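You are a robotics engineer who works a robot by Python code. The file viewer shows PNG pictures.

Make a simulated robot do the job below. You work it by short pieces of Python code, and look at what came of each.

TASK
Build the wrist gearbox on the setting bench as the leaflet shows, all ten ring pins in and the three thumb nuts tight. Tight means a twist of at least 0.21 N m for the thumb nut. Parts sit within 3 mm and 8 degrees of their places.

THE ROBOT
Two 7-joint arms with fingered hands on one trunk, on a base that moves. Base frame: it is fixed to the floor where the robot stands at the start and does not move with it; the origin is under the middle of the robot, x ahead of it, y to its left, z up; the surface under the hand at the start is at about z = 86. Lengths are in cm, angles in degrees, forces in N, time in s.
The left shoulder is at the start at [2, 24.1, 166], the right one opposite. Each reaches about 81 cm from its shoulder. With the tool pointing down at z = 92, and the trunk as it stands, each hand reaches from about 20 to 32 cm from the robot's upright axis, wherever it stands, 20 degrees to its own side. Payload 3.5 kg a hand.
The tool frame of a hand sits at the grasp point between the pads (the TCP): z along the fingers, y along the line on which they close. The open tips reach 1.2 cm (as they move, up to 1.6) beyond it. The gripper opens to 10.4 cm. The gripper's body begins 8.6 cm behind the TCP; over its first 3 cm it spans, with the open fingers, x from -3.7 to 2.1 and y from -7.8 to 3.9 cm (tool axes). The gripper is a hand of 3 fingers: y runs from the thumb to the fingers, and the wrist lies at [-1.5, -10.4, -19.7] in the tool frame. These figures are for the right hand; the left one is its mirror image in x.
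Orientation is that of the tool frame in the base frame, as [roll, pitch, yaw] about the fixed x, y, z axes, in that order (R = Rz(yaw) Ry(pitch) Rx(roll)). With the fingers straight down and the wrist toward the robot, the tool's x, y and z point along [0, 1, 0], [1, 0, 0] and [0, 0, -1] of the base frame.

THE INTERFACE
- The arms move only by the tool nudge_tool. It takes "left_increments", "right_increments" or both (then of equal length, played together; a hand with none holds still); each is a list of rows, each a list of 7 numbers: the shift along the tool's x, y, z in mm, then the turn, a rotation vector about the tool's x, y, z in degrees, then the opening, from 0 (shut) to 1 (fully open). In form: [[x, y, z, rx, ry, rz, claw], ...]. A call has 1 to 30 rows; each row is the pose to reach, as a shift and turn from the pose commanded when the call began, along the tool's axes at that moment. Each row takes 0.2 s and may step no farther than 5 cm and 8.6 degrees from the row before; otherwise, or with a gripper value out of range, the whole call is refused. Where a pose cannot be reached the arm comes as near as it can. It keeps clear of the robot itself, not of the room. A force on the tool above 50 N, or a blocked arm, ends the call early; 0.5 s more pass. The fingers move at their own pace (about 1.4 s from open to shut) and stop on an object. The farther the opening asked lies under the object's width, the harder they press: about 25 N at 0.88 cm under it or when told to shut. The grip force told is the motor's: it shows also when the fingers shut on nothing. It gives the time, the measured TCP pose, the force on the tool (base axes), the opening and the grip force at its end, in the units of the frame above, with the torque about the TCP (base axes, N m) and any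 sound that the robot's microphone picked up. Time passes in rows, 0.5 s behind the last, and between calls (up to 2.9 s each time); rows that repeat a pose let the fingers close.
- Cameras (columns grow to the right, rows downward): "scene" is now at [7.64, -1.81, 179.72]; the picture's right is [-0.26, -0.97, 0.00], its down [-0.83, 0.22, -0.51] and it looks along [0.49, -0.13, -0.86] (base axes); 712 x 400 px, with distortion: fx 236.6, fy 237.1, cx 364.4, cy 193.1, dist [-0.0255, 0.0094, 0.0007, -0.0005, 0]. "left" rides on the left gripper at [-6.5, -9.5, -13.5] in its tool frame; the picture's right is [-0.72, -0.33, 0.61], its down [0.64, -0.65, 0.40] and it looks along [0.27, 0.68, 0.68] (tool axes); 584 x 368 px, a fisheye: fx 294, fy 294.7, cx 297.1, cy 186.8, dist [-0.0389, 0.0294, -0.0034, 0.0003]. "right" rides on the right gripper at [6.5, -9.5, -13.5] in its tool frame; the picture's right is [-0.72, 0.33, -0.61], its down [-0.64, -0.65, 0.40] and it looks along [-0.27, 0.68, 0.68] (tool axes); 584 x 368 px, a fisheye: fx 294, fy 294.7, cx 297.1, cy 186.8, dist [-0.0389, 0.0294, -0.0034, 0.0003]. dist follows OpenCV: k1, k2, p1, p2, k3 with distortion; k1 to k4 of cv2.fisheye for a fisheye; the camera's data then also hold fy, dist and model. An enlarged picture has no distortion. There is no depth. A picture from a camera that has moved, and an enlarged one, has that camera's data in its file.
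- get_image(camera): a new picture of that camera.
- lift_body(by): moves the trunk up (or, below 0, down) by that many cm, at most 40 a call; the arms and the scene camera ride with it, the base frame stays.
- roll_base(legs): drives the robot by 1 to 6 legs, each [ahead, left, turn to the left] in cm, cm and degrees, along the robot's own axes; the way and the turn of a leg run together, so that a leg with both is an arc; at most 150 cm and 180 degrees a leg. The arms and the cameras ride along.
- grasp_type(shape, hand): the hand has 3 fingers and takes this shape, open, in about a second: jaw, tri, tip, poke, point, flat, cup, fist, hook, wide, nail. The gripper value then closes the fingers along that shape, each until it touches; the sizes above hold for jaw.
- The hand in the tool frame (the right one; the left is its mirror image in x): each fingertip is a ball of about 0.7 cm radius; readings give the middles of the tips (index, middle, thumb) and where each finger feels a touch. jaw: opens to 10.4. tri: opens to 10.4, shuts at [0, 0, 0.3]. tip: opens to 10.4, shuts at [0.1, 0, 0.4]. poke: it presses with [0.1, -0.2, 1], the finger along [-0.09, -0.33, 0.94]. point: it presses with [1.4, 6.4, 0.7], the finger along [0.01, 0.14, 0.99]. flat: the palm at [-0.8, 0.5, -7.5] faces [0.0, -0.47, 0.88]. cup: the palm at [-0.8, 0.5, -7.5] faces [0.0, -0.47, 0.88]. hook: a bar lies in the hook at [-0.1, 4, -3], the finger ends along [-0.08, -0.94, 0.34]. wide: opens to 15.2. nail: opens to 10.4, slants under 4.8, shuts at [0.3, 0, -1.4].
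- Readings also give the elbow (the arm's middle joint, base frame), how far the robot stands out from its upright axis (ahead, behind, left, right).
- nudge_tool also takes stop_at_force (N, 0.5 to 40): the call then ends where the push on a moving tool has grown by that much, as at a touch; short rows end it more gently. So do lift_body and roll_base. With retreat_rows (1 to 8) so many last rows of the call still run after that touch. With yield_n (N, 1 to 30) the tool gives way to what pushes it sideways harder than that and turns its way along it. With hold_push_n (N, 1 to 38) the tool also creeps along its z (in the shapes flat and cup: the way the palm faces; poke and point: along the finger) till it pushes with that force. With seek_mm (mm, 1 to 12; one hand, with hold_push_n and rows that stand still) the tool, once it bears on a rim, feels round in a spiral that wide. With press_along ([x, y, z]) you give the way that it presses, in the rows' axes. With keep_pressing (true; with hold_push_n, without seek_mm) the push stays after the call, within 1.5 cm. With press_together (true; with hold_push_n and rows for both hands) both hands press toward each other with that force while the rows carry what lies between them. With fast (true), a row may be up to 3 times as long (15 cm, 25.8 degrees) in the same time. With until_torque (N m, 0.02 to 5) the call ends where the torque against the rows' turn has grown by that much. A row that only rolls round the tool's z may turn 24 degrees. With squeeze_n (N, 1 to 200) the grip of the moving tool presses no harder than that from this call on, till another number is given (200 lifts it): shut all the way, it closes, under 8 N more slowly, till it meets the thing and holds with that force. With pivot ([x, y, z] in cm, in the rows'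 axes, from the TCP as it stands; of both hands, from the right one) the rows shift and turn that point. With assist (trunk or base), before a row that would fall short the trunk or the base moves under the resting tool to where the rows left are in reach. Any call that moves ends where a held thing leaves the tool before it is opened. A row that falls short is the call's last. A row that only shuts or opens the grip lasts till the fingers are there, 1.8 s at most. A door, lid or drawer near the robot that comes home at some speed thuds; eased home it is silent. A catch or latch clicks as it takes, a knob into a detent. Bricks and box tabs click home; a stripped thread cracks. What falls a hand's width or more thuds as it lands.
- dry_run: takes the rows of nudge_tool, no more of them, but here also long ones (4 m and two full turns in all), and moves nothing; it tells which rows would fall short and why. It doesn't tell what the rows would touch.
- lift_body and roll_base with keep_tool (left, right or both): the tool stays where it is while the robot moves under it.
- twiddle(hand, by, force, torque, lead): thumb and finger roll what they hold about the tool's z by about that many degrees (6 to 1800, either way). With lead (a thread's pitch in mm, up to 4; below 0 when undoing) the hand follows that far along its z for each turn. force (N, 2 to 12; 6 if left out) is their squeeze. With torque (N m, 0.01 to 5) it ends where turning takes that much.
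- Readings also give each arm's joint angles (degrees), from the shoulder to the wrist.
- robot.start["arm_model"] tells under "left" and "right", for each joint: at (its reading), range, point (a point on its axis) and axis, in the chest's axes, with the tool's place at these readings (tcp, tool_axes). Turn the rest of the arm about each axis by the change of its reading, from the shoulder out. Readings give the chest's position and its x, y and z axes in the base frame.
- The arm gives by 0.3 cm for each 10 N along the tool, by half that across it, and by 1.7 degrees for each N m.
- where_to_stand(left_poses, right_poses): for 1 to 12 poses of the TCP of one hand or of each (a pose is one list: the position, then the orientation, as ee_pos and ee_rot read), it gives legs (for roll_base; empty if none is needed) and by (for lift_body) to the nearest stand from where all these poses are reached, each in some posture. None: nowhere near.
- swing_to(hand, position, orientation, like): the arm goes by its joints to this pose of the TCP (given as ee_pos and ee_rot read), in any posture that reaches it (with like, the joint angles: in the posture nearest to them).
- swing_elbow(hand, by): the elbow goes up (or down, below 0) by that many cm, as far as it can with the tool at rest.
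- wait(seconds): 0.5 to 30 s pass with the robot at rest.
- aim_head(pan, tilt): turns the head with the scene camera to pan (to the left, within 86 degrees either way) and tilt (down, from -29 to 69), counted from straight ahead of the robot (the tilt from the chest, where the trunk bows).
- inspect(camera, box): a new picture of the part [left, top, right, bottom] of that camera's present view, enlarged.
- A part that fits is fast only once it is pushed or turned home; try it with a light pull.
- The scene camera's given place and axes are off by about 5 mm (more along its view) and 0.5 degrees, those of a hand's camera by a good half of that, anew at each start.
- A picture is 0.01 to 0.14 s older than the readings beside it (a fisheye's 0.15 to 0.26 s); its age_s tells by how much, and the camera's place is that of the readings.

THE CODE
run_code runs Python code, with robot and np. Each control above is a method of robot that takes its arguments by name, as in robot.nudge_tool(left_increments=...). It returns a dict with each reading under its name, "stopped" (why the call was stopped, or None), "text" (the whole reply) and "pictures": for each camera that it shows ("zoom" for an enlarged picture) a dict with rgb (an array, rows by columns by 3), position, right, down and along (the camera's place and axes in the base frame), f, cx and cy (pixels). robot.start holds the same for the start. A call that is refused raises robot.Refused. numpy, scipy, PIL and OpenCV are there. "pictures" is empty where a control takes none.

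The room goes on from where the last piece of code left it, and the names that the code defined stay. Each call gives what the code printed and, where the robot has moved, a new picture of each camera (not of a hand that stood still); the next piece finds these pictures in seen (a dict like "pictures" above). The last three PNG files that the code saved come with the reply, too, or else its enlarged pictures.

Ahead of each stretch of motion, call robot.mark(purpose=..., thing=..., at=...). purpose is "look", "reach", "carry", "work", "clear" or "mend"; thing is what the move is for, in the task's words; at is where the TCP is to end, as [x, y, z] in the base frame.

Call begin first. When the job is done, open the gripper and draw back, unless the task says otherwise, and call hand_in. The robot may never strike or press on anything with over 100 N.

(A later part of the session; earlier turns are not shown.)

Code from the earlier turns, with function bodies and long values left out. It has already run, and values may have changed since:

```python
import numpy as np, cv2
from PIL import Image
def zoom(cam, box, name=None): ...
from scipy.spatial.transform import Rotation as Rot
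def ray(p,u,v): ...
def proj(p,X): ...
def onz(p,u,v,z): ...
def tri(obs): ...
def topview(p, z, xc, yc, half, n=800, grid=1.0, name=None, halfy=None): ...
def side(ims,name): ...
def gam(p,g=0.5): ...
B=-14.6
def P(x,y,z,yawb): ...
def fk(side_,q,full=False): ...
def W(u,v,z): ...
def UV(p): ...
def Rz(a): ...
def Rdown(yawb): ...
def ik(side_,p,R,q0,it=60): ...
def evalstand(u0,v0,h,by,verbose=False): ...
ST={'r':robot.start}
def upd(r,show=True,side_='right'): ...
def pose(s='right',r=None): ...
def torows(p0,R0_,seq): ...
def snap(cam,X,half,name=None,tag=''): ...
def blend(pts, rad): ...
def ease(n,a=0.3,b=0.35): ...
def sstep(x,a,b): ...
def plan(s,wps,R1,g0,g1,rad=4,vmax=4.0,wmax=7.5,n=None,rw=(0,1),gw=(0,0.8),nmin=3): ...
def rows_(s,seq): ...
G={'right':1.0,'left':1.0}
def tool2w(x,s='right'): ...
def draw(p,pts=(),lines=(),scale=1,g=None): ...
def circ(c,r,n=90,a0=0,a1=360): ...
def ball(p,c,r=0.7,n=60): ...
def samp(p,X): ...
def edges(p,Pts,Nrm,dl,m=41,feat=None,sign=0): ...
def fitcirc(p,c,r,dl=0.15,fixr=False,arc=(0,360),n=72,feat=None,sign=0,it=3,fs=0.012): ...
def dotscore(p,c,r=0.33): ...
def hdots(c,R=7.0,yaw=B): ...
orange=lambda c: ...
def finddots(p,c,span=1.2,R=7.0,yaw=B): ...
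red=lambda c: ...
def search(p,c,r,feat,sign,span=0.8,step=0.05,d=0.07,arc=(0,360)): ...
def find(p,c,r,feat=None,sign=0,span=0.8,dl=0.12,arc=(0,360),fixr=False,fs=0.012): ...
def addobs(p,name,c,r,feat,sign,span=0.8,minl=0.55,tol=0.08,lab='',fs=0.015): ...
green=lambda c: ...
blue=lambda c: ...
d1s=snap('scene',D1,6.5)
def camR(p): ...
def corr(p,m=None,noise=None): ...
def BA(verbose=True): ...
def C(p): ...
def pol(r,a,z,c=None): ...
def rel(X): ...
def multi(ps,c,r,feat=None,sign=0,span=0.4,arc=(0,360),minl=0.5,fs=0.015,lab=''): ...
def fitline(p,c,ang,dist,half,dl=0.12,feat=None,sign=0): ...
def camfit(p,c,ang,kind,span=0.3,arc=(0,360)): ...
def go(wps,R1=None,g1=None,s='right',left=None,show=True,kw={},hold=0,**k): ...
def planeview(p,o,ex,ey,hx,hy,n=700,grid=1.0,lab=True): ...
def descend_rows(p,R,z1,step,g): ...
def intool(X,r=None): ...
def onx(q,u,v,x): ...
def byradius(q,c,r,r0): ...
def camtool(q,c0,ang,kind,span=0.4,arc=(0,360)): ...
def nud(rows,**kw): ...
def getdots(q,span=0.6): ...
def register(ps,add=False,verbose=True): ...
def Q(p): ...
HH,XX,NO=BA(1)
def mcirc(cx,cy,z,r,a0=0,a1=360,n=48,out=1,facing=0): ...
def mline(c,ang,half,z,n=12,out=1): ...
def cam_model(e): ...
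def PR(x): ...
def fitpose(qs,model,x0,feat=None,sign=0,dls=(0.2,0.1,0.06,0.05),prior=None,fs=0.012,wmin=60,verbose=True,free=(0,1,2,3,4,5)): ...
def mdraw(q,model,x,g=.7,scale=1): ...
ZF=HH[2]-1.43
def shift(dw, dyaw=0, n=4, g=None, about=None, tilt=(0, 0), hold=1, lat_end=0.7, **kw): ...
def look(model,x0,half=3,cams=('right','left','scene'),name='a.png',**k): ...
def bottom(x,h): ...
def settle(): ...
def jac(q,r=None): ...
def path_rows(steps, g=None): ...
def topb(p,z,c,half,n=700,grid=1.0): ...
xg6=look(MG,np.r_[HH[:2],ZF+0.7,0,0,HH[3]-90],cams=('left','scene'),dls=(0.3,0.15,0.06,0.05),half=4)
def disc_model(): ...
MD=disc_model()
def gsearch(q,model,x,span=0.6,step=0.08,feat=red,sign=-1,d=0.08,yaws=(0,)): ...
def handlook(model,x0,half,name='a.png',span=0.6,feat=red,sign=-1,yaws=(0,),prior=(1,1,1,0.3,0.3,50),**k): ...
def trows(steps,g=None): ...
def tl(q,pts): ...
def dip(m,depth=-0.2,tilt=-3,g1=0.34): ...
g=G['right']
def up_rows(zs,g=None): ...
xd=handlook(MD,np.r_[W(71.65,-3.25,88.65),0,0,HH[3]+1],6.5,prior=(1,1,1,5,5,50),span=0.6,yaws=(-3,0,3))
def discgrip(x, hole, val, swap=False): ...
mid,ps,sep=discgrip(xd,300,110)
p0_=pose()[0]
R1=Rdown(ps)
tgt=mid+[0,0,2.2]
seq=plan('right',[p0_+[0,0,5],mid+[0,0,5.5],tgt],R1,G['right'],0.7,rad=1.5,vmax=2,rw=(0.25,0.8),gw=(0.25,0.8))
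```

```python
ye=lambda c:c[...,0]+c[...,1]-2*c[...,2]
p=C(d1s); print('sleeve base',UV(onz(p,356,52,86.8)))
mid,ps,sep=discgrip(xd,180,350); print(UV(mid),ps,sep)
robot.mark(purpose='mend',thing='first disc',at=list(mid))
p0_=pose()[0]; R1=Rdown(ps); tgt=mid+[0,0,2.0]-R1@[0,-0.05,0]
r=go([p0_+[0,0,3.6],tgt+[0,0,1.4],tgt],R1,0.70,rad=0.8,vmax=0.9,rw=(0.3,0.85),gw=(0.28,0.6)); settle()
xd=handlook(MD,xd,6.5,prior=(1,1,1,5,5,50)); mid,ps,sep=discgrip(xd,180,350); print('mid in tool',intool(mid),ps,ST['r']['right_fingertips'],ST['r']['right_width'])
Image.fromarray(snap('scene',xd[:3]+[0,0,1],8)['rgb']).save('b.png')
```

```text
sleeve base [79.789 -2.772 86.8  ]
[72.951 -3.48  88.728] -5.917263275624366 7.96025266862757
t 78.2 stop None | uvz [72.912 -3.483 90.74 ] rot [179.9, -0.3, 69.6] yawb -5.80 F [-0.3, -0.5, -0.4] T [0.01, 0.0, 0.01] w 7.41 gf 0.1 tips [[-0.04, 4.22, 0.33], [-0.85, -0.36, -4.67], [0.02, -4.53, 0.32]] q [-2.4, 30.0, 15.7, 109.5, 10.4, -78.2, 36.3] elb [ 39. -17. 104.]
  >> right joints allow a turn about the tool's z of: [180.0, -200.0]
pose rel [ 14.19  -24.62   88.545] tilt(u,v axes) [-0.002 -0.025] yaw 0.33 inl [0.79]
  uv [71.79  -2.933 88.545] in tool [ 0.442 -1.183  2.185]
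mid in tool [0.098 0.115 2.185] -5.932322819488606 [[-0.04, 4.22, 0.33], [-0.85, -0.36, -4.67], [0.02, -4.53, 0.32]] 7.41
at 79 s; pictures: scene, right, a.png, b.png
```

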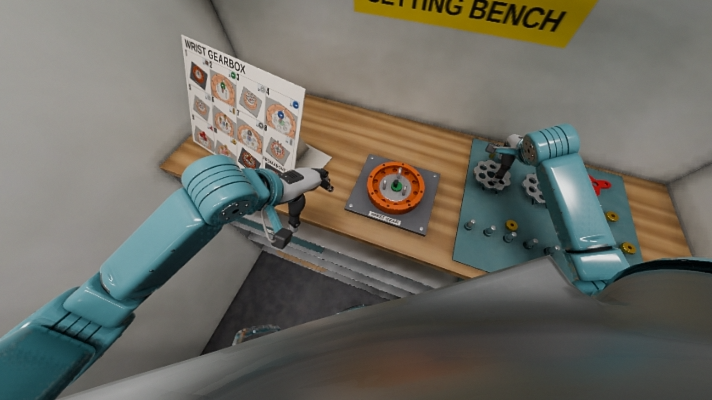

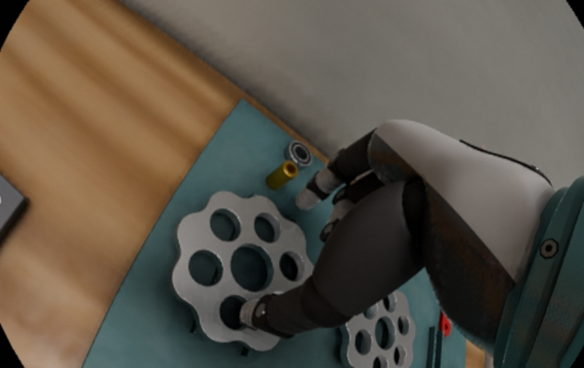

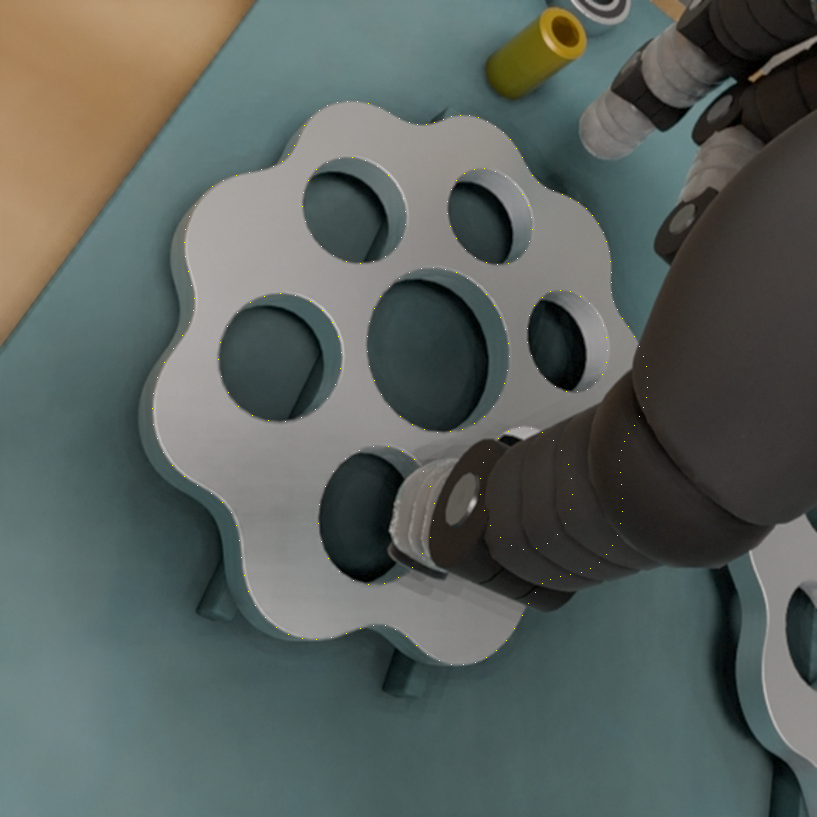

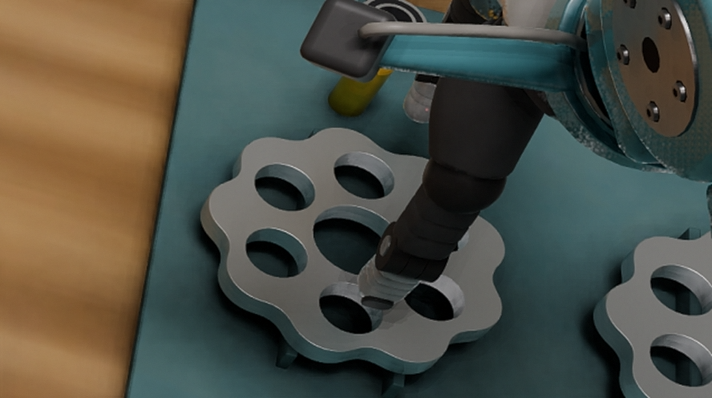

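```python
def dip(m,want):
    dx,dy,dz=np.array(m)-want; g0=G['right']; rows=[]
    for i,f in enumerate([0.07,0.2,0.38,0.56,0.72,0.85,0.94,0.985,1.0]):
        fl=min(1,(i+1)/2); rows.append([10*dx*fl,10*dy*fl,10*dz*f,0,0,0,g0])
    return rows
r=nud(dip(intool(mid),[0,-0.22,-0.05]),stop_at_force=3); settle()
xd=handlook(MD,xd,6.5,prior=(1,1,1,5,5,50)); mid,ps,sep=discgrip(xd,180,350); print('mid in tool',intool(mid),ST['r'].get('right_touch'),ST['r']['right_mean force'])
```

```text
t 80.9 stop None | uvz [73.357 -3.564 88.51 ] rot [179.9, -0.3, 69.6] yawb -5.80 F [0.4, 0.6, 0.1] T [-0.01, -0.04, 0.04] w 7.41 gf 0.0 tips [[-0.04, 4.22, 0.33], [-0.85, -0.36, -4.67], [0.02, -4.53, 0.32]] q [-2.3, 28.8, 14.5, 105.6, 8.9, -74.1, 36.4] elb [ 38. -17. 104.]
  >> right joints allow a turn about the tool's z of: [170.0, -170.0]
pose rel [ 14.208 -24.687  88.655] tilt(u,v axes) [0.02  0.151] yaw 0.31 inl [0.73]
  uv [71.809 -2.999 88.655] in tool [ 0.399 -1.616 -0.136]
mid in tool [ 0.055 -0.318 -0.135] None [0.51, 0.35, -0.07]
at 81 s; pictures: scene, right, a.png
```

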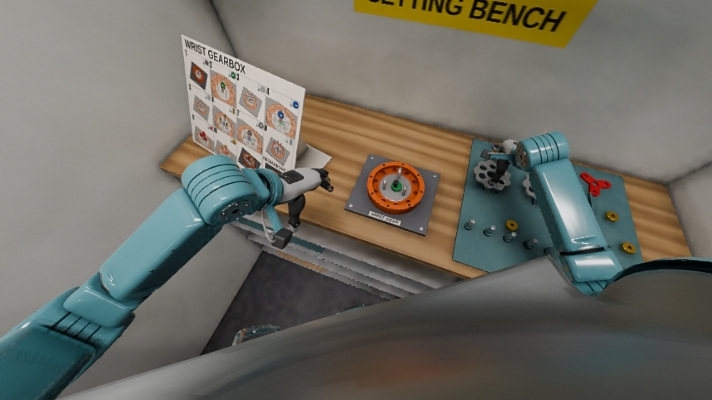

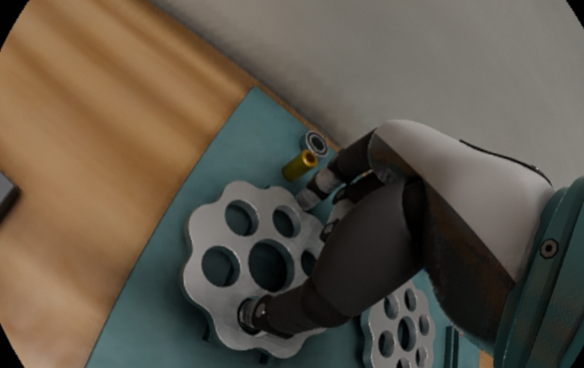

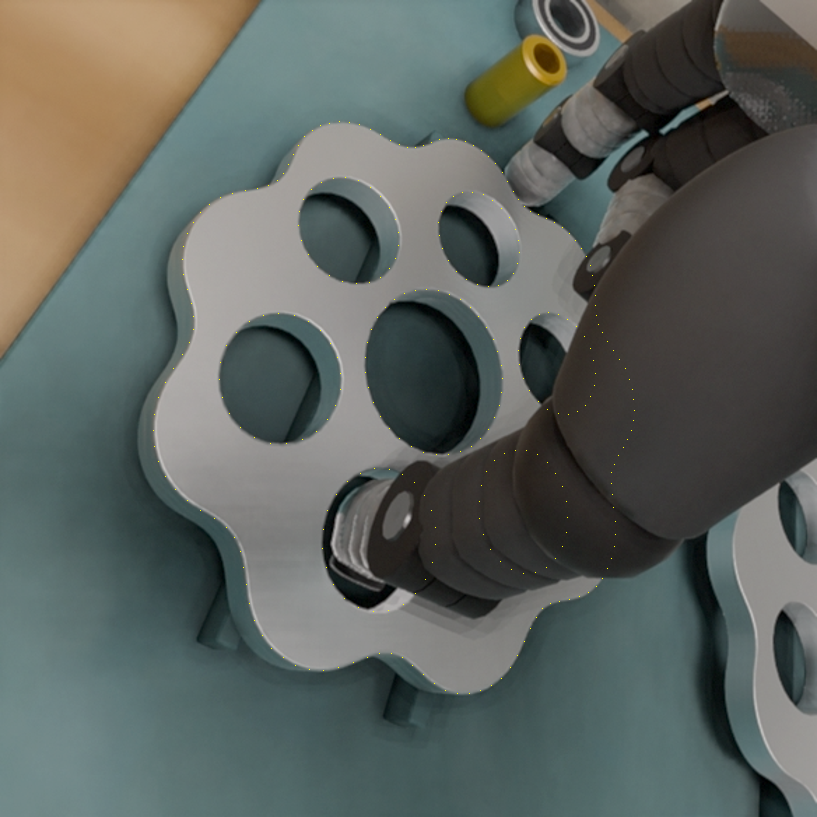

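```python
r=nud([[0,-0.6,0,0,0,0,0.6],[0,-1,0,0,0,0,0.0],[0,-1,0,0,0,0,0.0]],squeeze_n=30); r=upd(robot.wait(seconds=0.5))
xd=handlook(MD,xd,6.5,prior=(1,1,1,5,5,50)); mid,ps,sep=discgrip(xd,180,350); print('mid in tool',intool(mid))
```

```text
t 83.1 stop None | uvz [73.309 -3.577 88.51 ] rot [179.9, -0.3, 69.6] yawb -5.80 F [-0.6, -0.3, 0.3] T [-0.02, 0.01, -0.01] w 5.84 gf 25.1 tips [[0.01, 3.71, 0.34], [-0.98, -0.34, -5.73], [-0.03, -3.83, 0.34]] q [-2.5, 28.8, 14.5, 105.8, 8.9, -74.0, 36.4] elb [ 38. -17. 104.]
  >> right_touch: [[0.0, 3.35, 0.25], -, [0.06, -3.36, 0.26]]
  >> right joints allow a turn about the tool's z of: [170.0, -190.0]
t 83.6 stop None | uvz [73.311 -3.586 88.51 ] rot [179.9, -0.3, 69.6] yawb -5.80 F [-1.1, -0.6, 1.0] T [-0.02, 0.01, 0.02] w 5.73 gf 24.7 tips [[0.01, 3.71, 0.34], [-0.86, -0.31, -5.78], [-0.01, -3.74, 0.29]] q [-2.4, 28.8, 14.5, 105.8, 9.0, -74.1, 36.4] elb [ 38. -17. 104.]
  >> left_mean force: [-0.07, 0.0, 0.29]
  >> right_mean force: [-0.54, -0.64, 0.0]
  >> right_touch: [[0.03, 3.26, 0.39], -, [-0.06, -3.35, 0.28]]
pose rel [ 14.495 -24.815  88.729] tilt(u,v axes) [-0.128  0.038] yaw -0.62 inl [0.72]
  uv [72.096 -3.128 88.729] in tool [ 0.334 -1.255 -0.22 ]
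mid in tool [-0.031  0.037 -0.219]
at 84 s; pictures: scene, right, a.png
```

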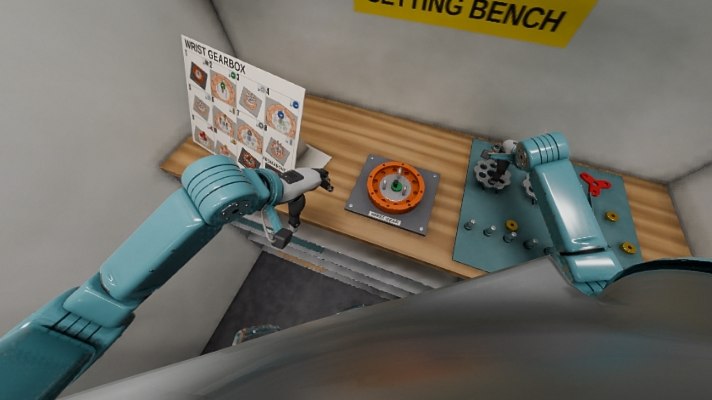

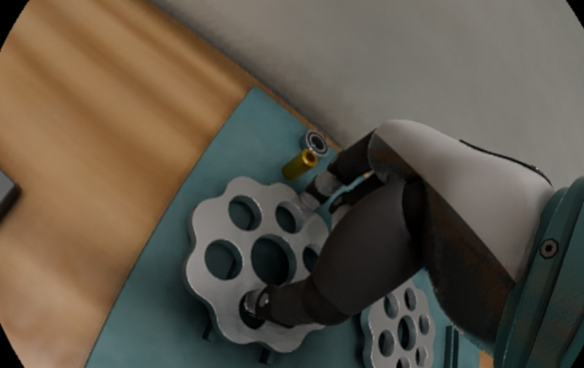

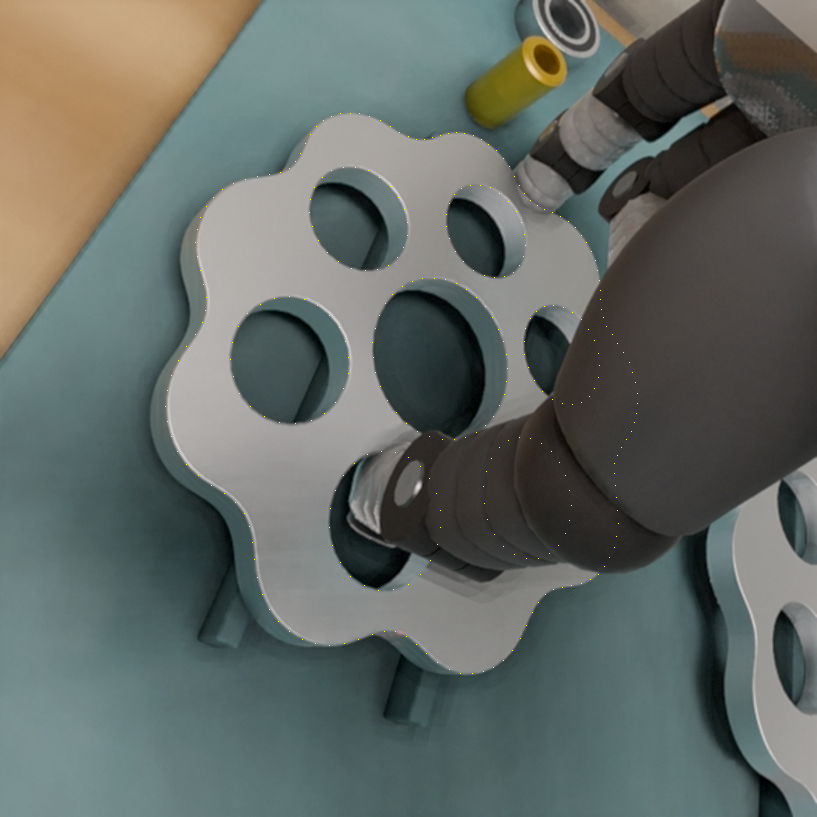

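```python
robot.mark(purpose='carry',thing='first disc',at=list(pol(0,0,89.8)+Rz(HH[3])@[-0.21,1.03,0]))
r=nud(up_rows([0.12,0.4,0.85,1.35,1.75,1.95,2.0])); settle(); print(ST['r']['right_mean force'],ST['r']['right_torque'])
xd=handlook(MD,xd+[0,0,1.8,0,0,0],6.5,prior=(1,1,1,20,20,50),span=0.6); print('mid in tool',intool(discgrip(xd,180,350)[0]))
```

```text
t 85.1 stop None | uvz [73.058 -3.446 90.54 ] rot [179.8, -0.3, 69.6] yawb -5.80 F [0.3, 0.3, -1.7] T [-0.03, -0.04, -0.01] w 5.71 gf 25.7 tips [[0.01, 3.71, 0.34], [-0.88, -0.16, -5.91], [-0.15, -3.69, 0.31]] q [-2.1, 29.7, 15.5, 109.0, 10.1, -77.8, 36.2] elb [ 39. -17. 104.]
  >> right_touch: [[0.02, 3.38, 0.44], -, [-0.01, -3.28, 0.24]]
  >> right joints allow a turn about the tool's z of: [180.0, -200.0]
[-0.1, 0.04, -2.95] [-0.01, -0.04, -0.02]
pose rel [ 14.248 -24.68   90.519] tilt(u,v axes) [-4.972  0.381] yaw 0.05 inl [0.72]
  uv [71.849 -2.993 90.519] in tool [ 0.325 -1.258 -0.001]
mid in tool [-0.025  0.038  0.001]
at 86 s; pictures: scene, right, a.png
```

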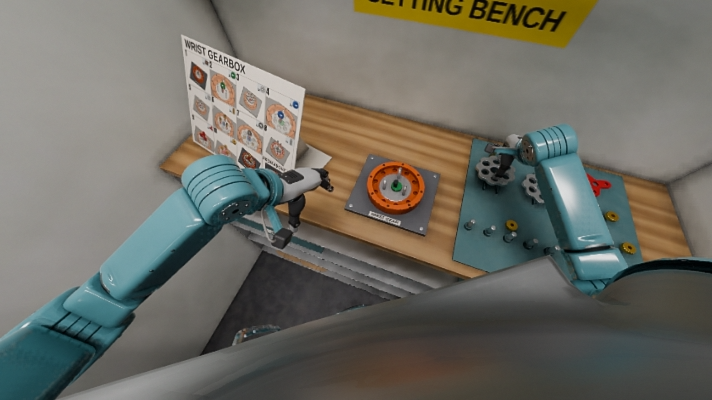

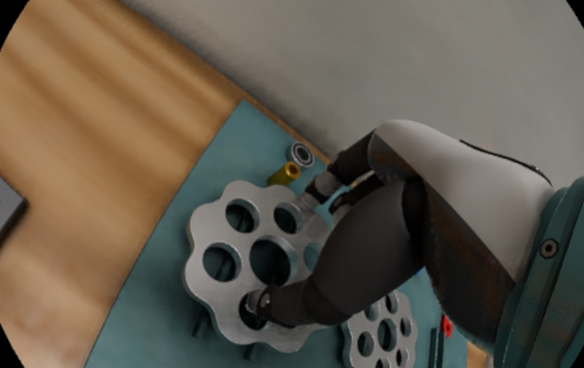

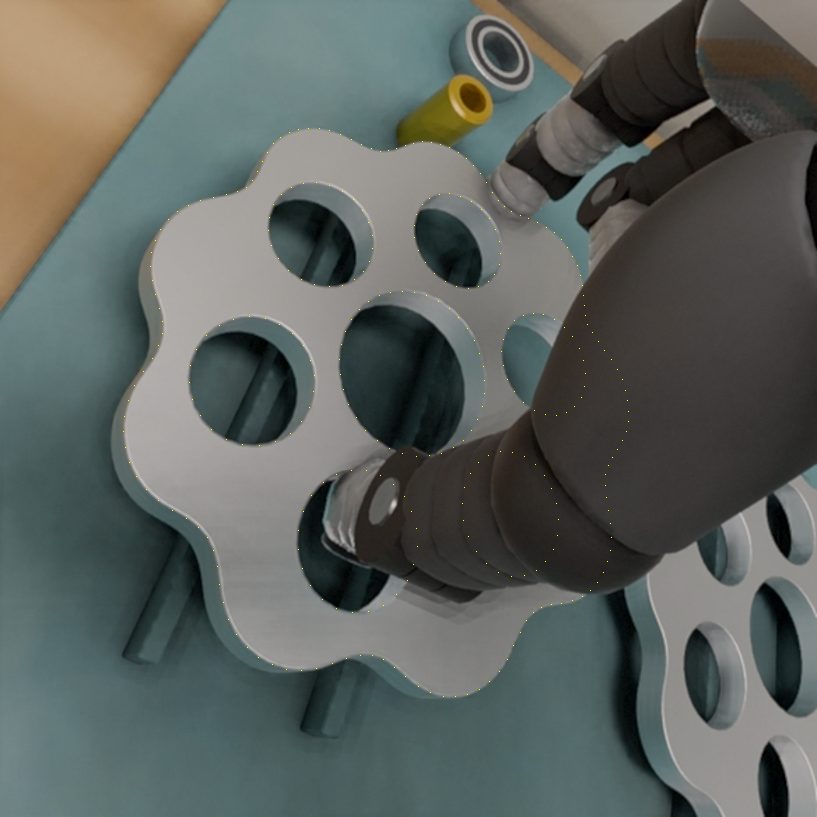

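```python
r=upd(robot.wait(seconds=0.8))
xd=handlook(MD,xd,6.5,prior=(1,1,1,20,20,50),span=0.4); print('mid in tool',intool(discgrip(xd,180,350)[0]))
```

```text
t 86.4 stop None | uvz [73.058 -3.446 90.51 ] rot [179.8, -0.3, 69.6] yawb -5.80 F [-0.2, -0.1, -2.2] T [-0.03, -0.06, 0.03] w 5.71 gf 24.7 tips [[0.01, 3.71, 0.34], [-0.88, -0.16, -5.91], [-0.15, -3.69, 0.31]] q [-2.1, 29.7, 15.5, 108.9, 10.1, -77.8, 36.2] elb [ 39. -17. 104.]
  >> left_mean force: [0.05, 0.19, -0.18]
  >> right_mean force: [0.03, -0.01, -3.36]
  >> right_touch: [[0.06, 3.43, 0.41], -, [-0.14, -3.31, 0.31]]
pose rel [ 14.246 -24.682  90.509] tilt(u,v axes) [-5.197  0.398] yaw -0.03 inl [0.71]
  uv [71.847 -2.995 90.509] in tool [ 0.326 -1.25  -0.001]
mid in tool [-0.025  0.046  0.001]
at 86 s; pictures: scene, a.png
```

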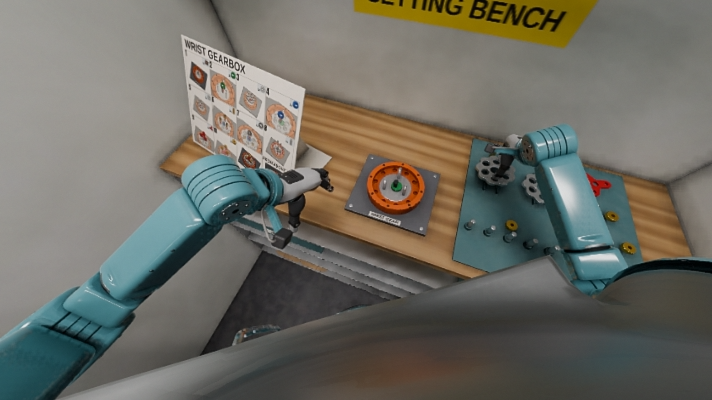

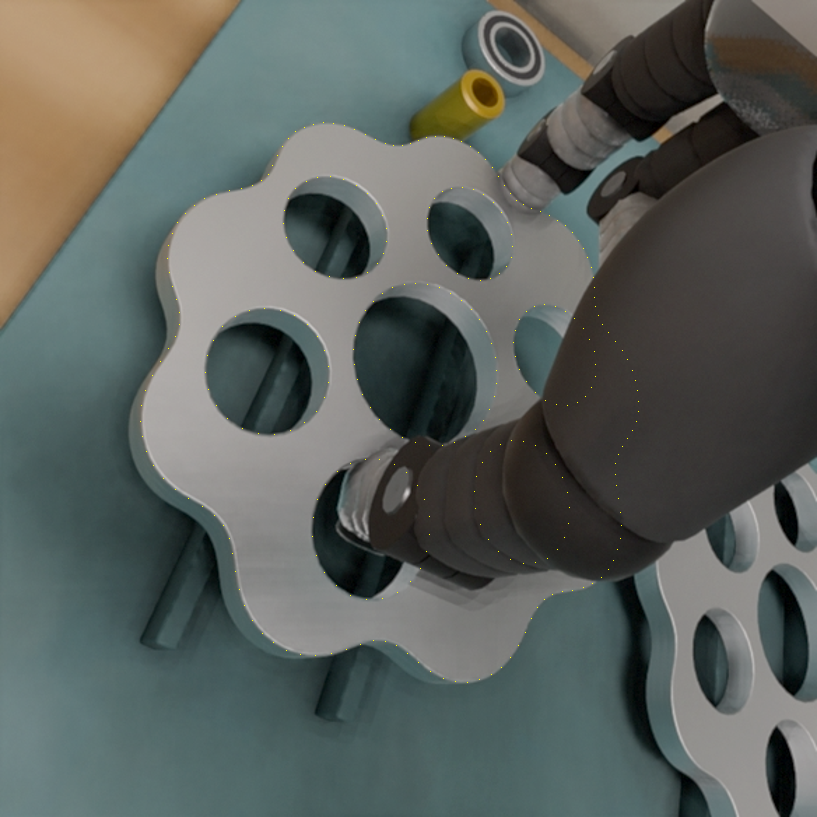

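```python
def tcp_for(x,xt,r=None,noise=None):
    p0,R0_=pose('right',r); Rd=PR(xt)@PR(x).T
    return xt[:3]+Rd@(p0-x[:3]),Rd@R0_
CG=xg6[:3]+PR(xg6)@[0.3,0,0]; print(rel(CG))
xt=np.r_[CG[:2],95.4,0,0,HH[3]+120]
pt,Rt=tcp_for(xd,xt); p0_=pose()[0]
seq=plan('right',[np.r_[p0_[:2],97.5],np.r_[pt[:2],98],pt],Rt,0,0,rad=4,vmax=2.6,wmax=7.2,rw=(0.05,0.95)); print(len(seq))
print(robot.dry_run(right_increments=rows_('right',seq))['text'])
```

```text
[  0.037  -0.33   89.791   0.332 -83.668]
35
Traceback (most recent call last):
  File "code66", line 9, in <module>
    print(robot.dry_run(right_increments=rows_('right',seq))['text'])
          ~~~~~~~~~~~~~^^^^^^^^^^^^^^^^^^^^^^^^^^^^^^^^^^^^^
Refused: the rows must be a list of 1 to 30 entries
at 86 s; pictures: none, as the robot has not moved
```

```python
def plan(s,wps,R1,g0,g1,rad=4,vmax=4.0,wmax=7.5,n=None,rw=(0,1),gw=(0,0.8),nmin=3):
    p0,R0_=pose(s); out,L=blend([p0]+list(wps),rad); rv=Rot.from_matrix(R1@R0_.T).as_rotvec()
    def mk(n):
        seq=[]
        for f in ease(n,0.22,0.28):
            p=np.array([np.interp(f*L[-1],L,out[:,k]) for k in range(3)]); t=np.clip((f-rw[0])/(rw[1]-rw[0]),0,1); t=0.8*t+0.2*t*t*(3-2*t)
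            seq.append((p,Rot.from_rotvec(rv*t).as_matrix()@R0_,g0+(g1-g0)*sstep(f,*gw)))
        return seq
    if n: return mk(n)
    for n in range(nmin,61):
        seq=mk(n); pp,RR=p0,R0_; ok=True
        for p,R,g in seq:
            if np.linalg.norm(p-pp)>vmax or np.degrees(Rot.from_matrix(R@RR.T).magnitude())>wmax: ok=False;break
            pp,RR=p,R
        if ok: break
    return seq
seq=plan('right',[np.r_[p0_[:2],97.5],np.r_[pt[:2],98],pt],Rt,0,0,rad=4,vmax=2.6,wmax=7.2,rw=(0.05,0.95)); print(len(seq))
t=robot.dry_run(right_increments=rows_('right',seq))['text']; print(t)
if t.startswith('every'):
    r=nud(rows_('right',seq)); settle()
    xd1=look(MD,xt,half=7,feat=red,sign=-1,dls=(0.5,0.3,0.15,0.08,0.05))
```

```text
28
every row is in reach
right fingertips at the last pose, as now bent (base frame): [[60.8, 11.0, 94.9], [62.9, 7.4, 101.1], [62.1, 3.7, 95.0]]
t 92.1 stop None | uvz [57.429 22.554 95.42 ] rot [-180.0, -5.5, -170.5] yawb 114.10 F [0.3, -0.2, -3.4] T [0.09, 0.0, 0.0] w 5.72 gf 25.2 tips [[0.01, 3.71, 0.34], [-0.88, -0.16, -5.91], [-0.15, -3.69, 0.31]] q [31.5, 32.0, -23.9, 97.1, 72.8, -88.9, -46.6] elb [ 50.  -8. 108.]
  >> right_touch: [[-0.02, 3.44, 0.38], -, [-0.17, -3.29, 0.32]]
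  >> right joints allow a turn about the tool's z of: [130.0, -140.0]
pose rel [ 0.138 -0.497 95.331] tilt(u,v axes) [ 1.407 -3.006] yaw 120.21 inl [0.56, 0.56, 0.54]
at 93 s; pictures: scene, right, a.png
```

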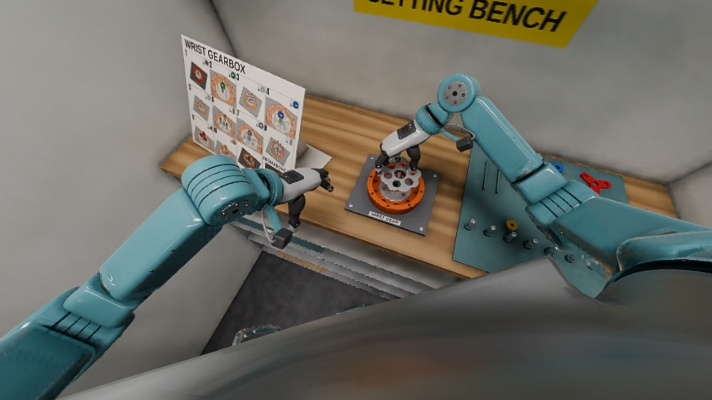

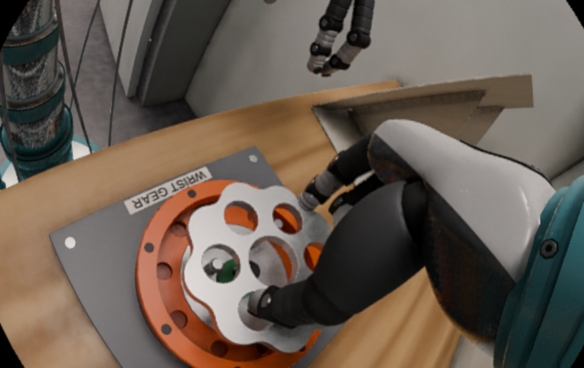

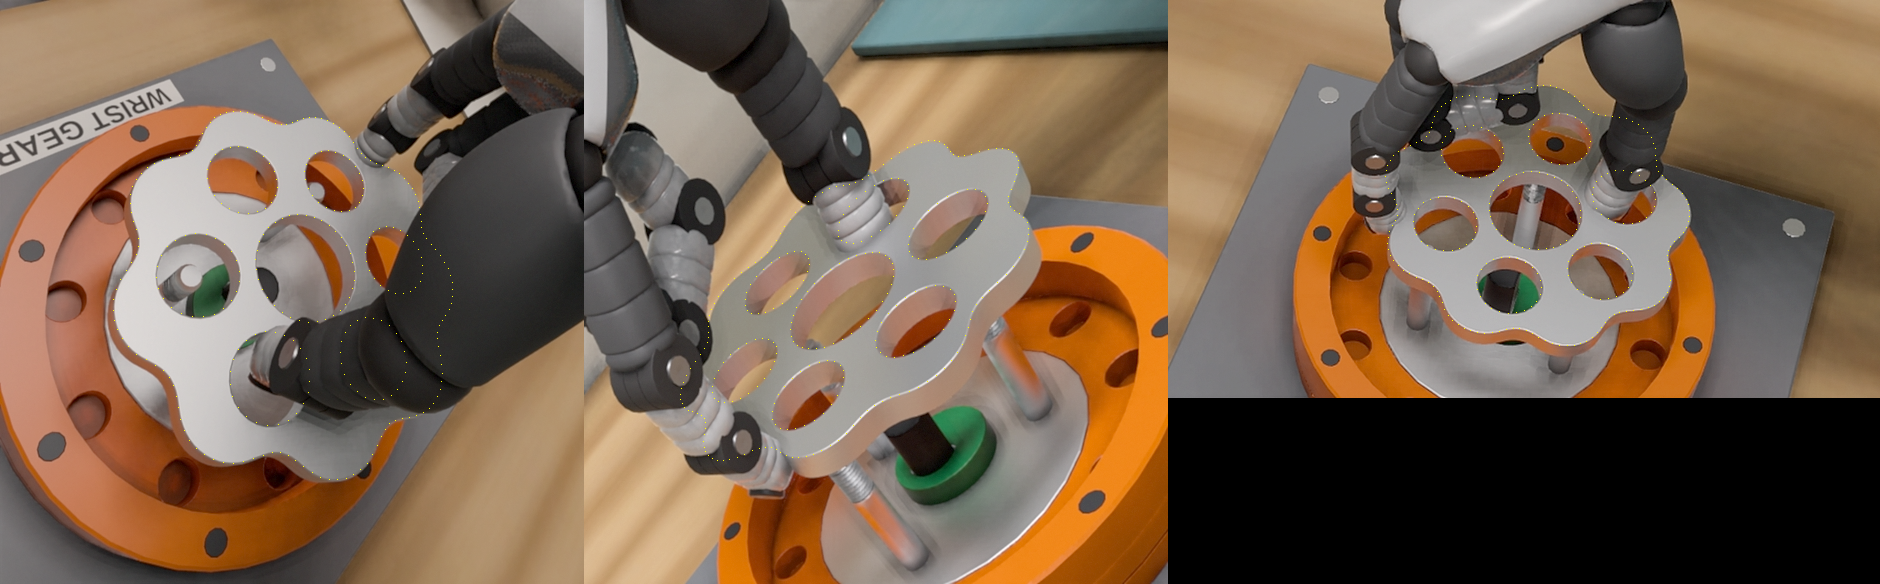

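```python
def moveobj(x,xt,n=6,lat_end=0.4,**kw):
    Rd=PR(xt)@PR(x).T; rv=np.degrees(Rot.from_matrix(Rd).as_rotvec())
    return shift(xt[:3]-x[:3],dyaw=rv[2],tilt=rv[:2],about=x[:3],n=n,hold=0,lat_end=lat_end,**kw)
ax=pose()[1][:,1]; cs=np.sign(np.dot(xd1[3:5],ax[:2])); crp=cs*ax[:2]   # direction of the creep
xt=np.r_[CG[:2],91.25,*(-1.2*crp),HH[3]+120]
r=moveobj(xd1,xt,n=10,lat_end=0.22,stop_at_force=3); settle()
xd1=look(MD,xt,half=7,feat=red,sign=-1,dls=(0.4,0.2,0.1,0.06,0.05)); print(rel(bottom(xd1,.7))-rel(CG))
```

```text
t 95.0 stop None | uvz [57.49  22.756 91.17 ] rot [-179.7, -10.0, -170.6] yawb 114.00 F [0.4, -0.5, -3.2] T [0.08, 0.02, 0.03] w 5.72 gf 24.8 tips [[0.01, 3.71, 0.34], [-0.88, -0.16, -5.91], [0.07, -3.75, 0.27]] q [31.6, 29.4, -26.1, 87.5, 72.7, -87.3, -51.4] elb [ 49.  -7. 107.]
  >> right_touch: [[0.07, 3.38, 0.37], -, [0.07, -3.34, 0.37]]
  >> right joints allow a turn about the tool's z of: [140.0, -130.0]
pose rel [ 0.029 -0.335 91.195] tilt(u,v axes) [-0.565  0.96 ] yaw 119.58 inl [0.58, 0.49, 0.63]
[-0.019 -0.012  0.704  0.011 -3.358]
at 96 s; pictures: scene, right, a.png
```

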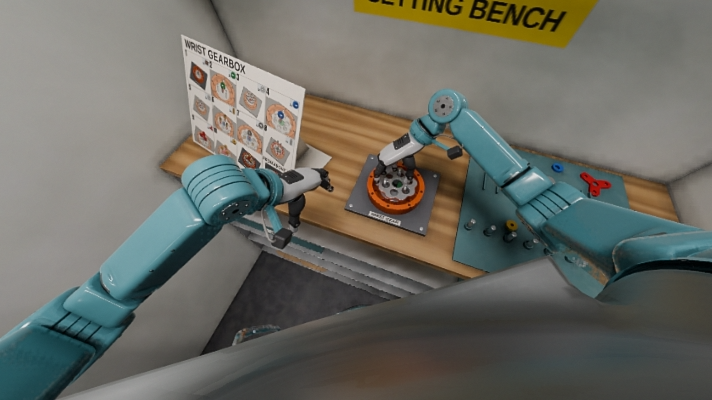

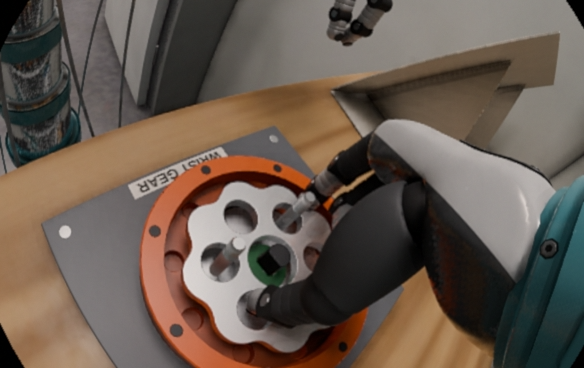

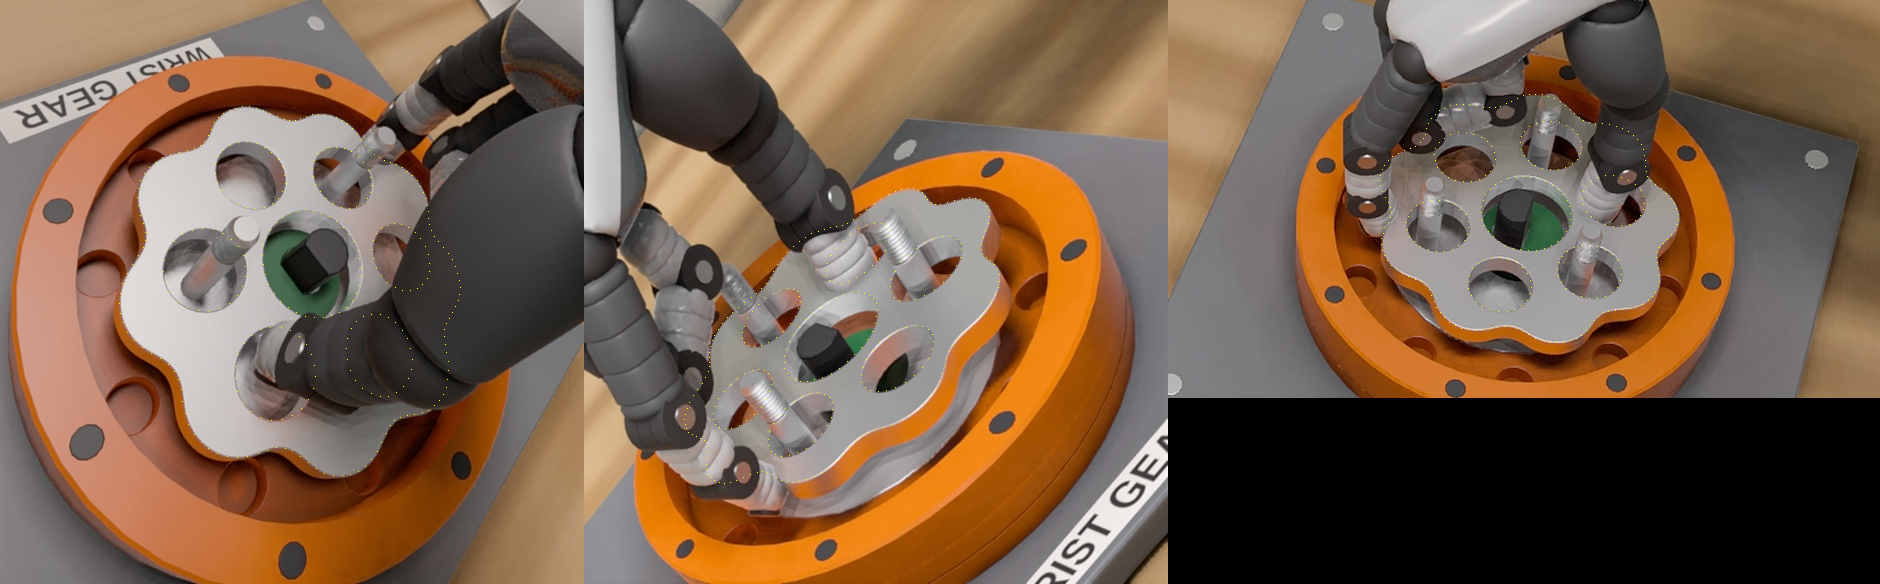

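```python
def downrows(x,dxy,dzs,dyaw=0,tilt=(0,0)):
    p0,R0_=pose(); seq=[]
    for i,z in enumerate(dzs):
        f=min(1,(i+1)/2); Rd=Rot.from_rotvec(np.radians([tilt[0],tilt[1],dyaw])*f).as_matrix()
        seq.append((x[:3]+Rd@(p0-x[:3])+np.r_[np.array(dxy)*f,-z],Rd@R0_,G['right']))
    return rows_('right',seq)
r=nud(downrows(xd1,CG[:2]-bottom(xd1,.7)[:2],[0.08,0.22,0.38,0.52,0.63,0.72,0.8,0.88,0.96,1.04,1.12],dyaw=0.4),stop_at_force=3); settle()
xd2=look(MD,xd1-[0,0,91.17-pose()[0][2],0,0,0],half=7,feat=red,sign=-1,dls=(0.3,0.15,0.06,0.05)); print(rel(bottom(xd2,.7))-rel(CG),ST['r']['right_mean force'])
```

```text
t 97.9 stop None | uvz [57.415 22.809 90.19 ] rot [-179.7, -10.0, -170.5] yawb 114.10 F [-0.6, -0.5, -1.0] T [0.03, -0.01, 0.0] w 5.69 gf 24.9 tips [[0.01, 3.71, 0.34], [-0.88, -0.16, -5.91], [-0.1, -3.76, 0.31]] q [31.3, 28.9, -26.5, 86.0, 72.3, -86.3, -52.7] elb [ 49.  -7. 107.]
  >> right_touch: [[-0.13, 3.35, 0.4], -, [-0.14, -3.23, 0.37]]
  >> right joints allow a turn about the tool's z of: [140.0, -130.0]
pose rel [ 0.055 -0.276 90.148] tilt(u,v axes) [ 0.798 -2.538] yaw 120.16 inl [0.58, 0.56, 0.57]
[ 0.05   0.063 -0.342 -0.052 11.632] [-0.4, -0.22, -0.63]
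at 99 s; pictures: scene, right, a.png
```

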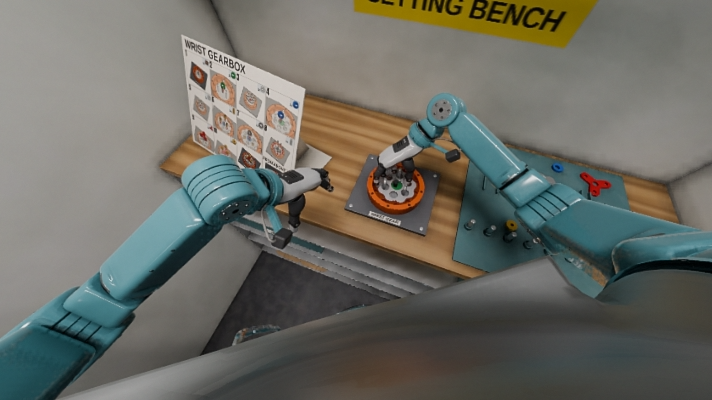

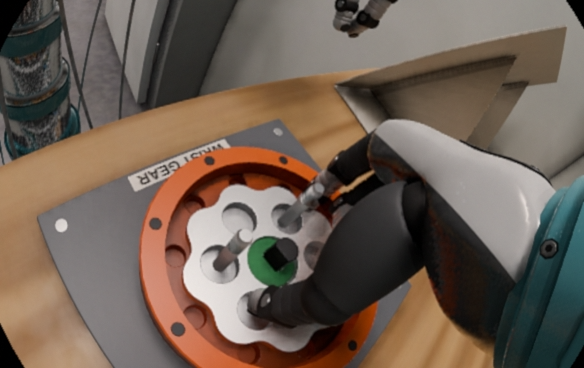

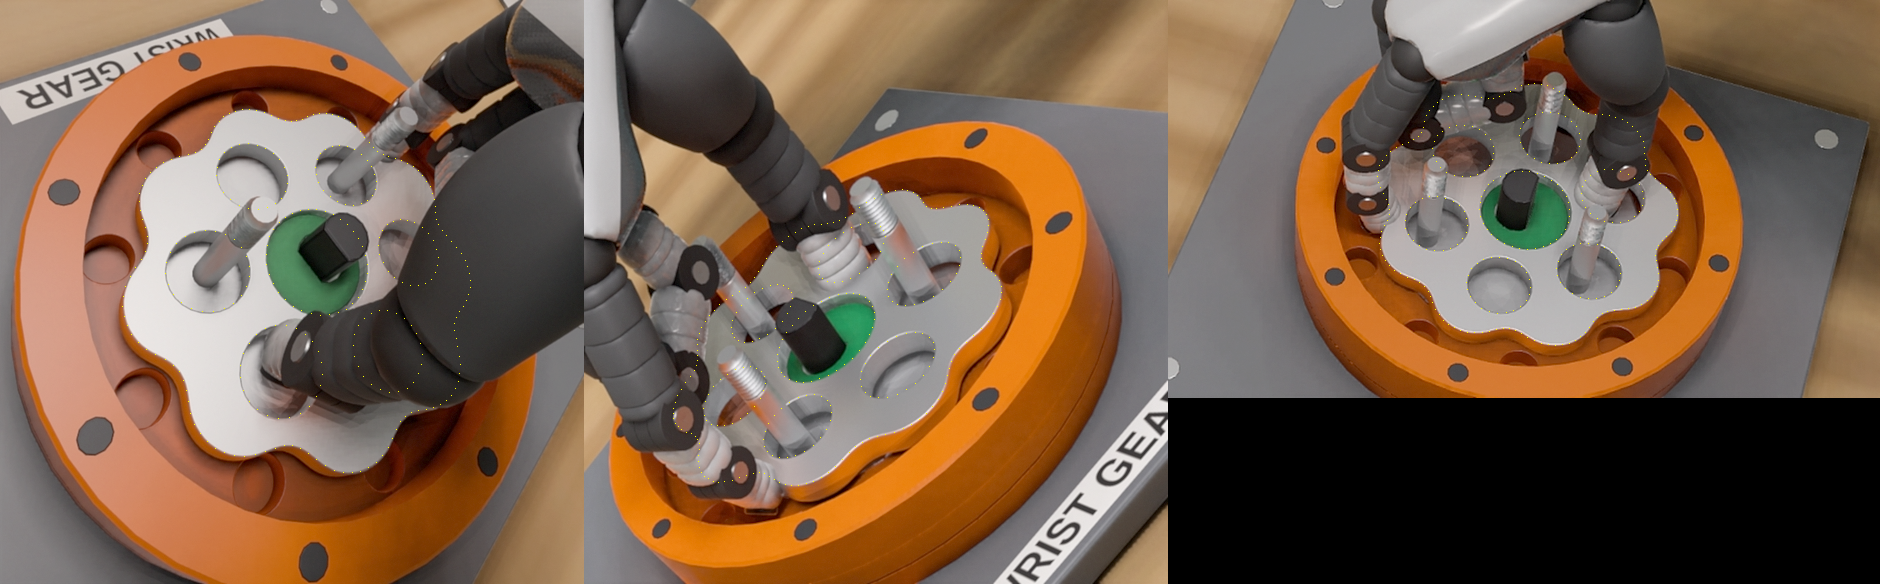

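```python
robot.mark(purpose='clear',thing='first disc',at=list(pose()[0]+[0,0,7]))
r=nud([[0,0,0,0,0,0,0.665]])
xd3=look(MD,np.r_[CG[:2],ZF+0.72,0,0,HH[3]+120],half=7,feat=red,sign=-1,dls=(0.3,0.15,0.06,0.05))
w=Q(snap('scene',W(86,-22,86.5),9)); register(snap('scene',pol(0,0,HH[2]),8.5))
topb(w,86.4,W(86,-22,0),7,n=700).save('b.png'); print(UV(XX['blue']))
```

```text
t 99.8 stop None | uvz [57.412 22.819 90.14 ] rot [-179.6, -9.9, -170.5] yawb 114.10 F [1.0, -0.5, 1.2] T [-0.02, 0.01, -0.04] w 7.37 gf 14.2 tips [[0.05, 4.27, 0.36], [-0.81, -0.39, -4.8], [0.01, -4.36, 0.32]] q [31.3, 28.9, -26.5, 85.9, 72.2, -86.3, -52.8] elb [ 49.  -7. 107.]
  >> left_mean force: [0.07, 0.22, -0.08]
  >> right_mean force: [-0.29, 0.18, 1.57]
  >> right_touch: [[-0.47, 4.68, 0.93], -, [-0.51, -4.87, 1.09]]
  >> right joints allow a turn about the tool's z of: [140.0, -130.0]
pose rel [ 0.054 -0.242 89.847] tilt(u,v axes) [ 0.096 -0.227] yaw 120.57 inl [0.6, 0.58, 0.54]
reg scene [3, 4, 5, 6, 7] [ 0.009  0.02   0.03  -0.014  0.008 -0.036] rms 0.004
[ 82.166 -21.887  87.561]
at 100 s; pictures: scene, right, a.png, b.png
```

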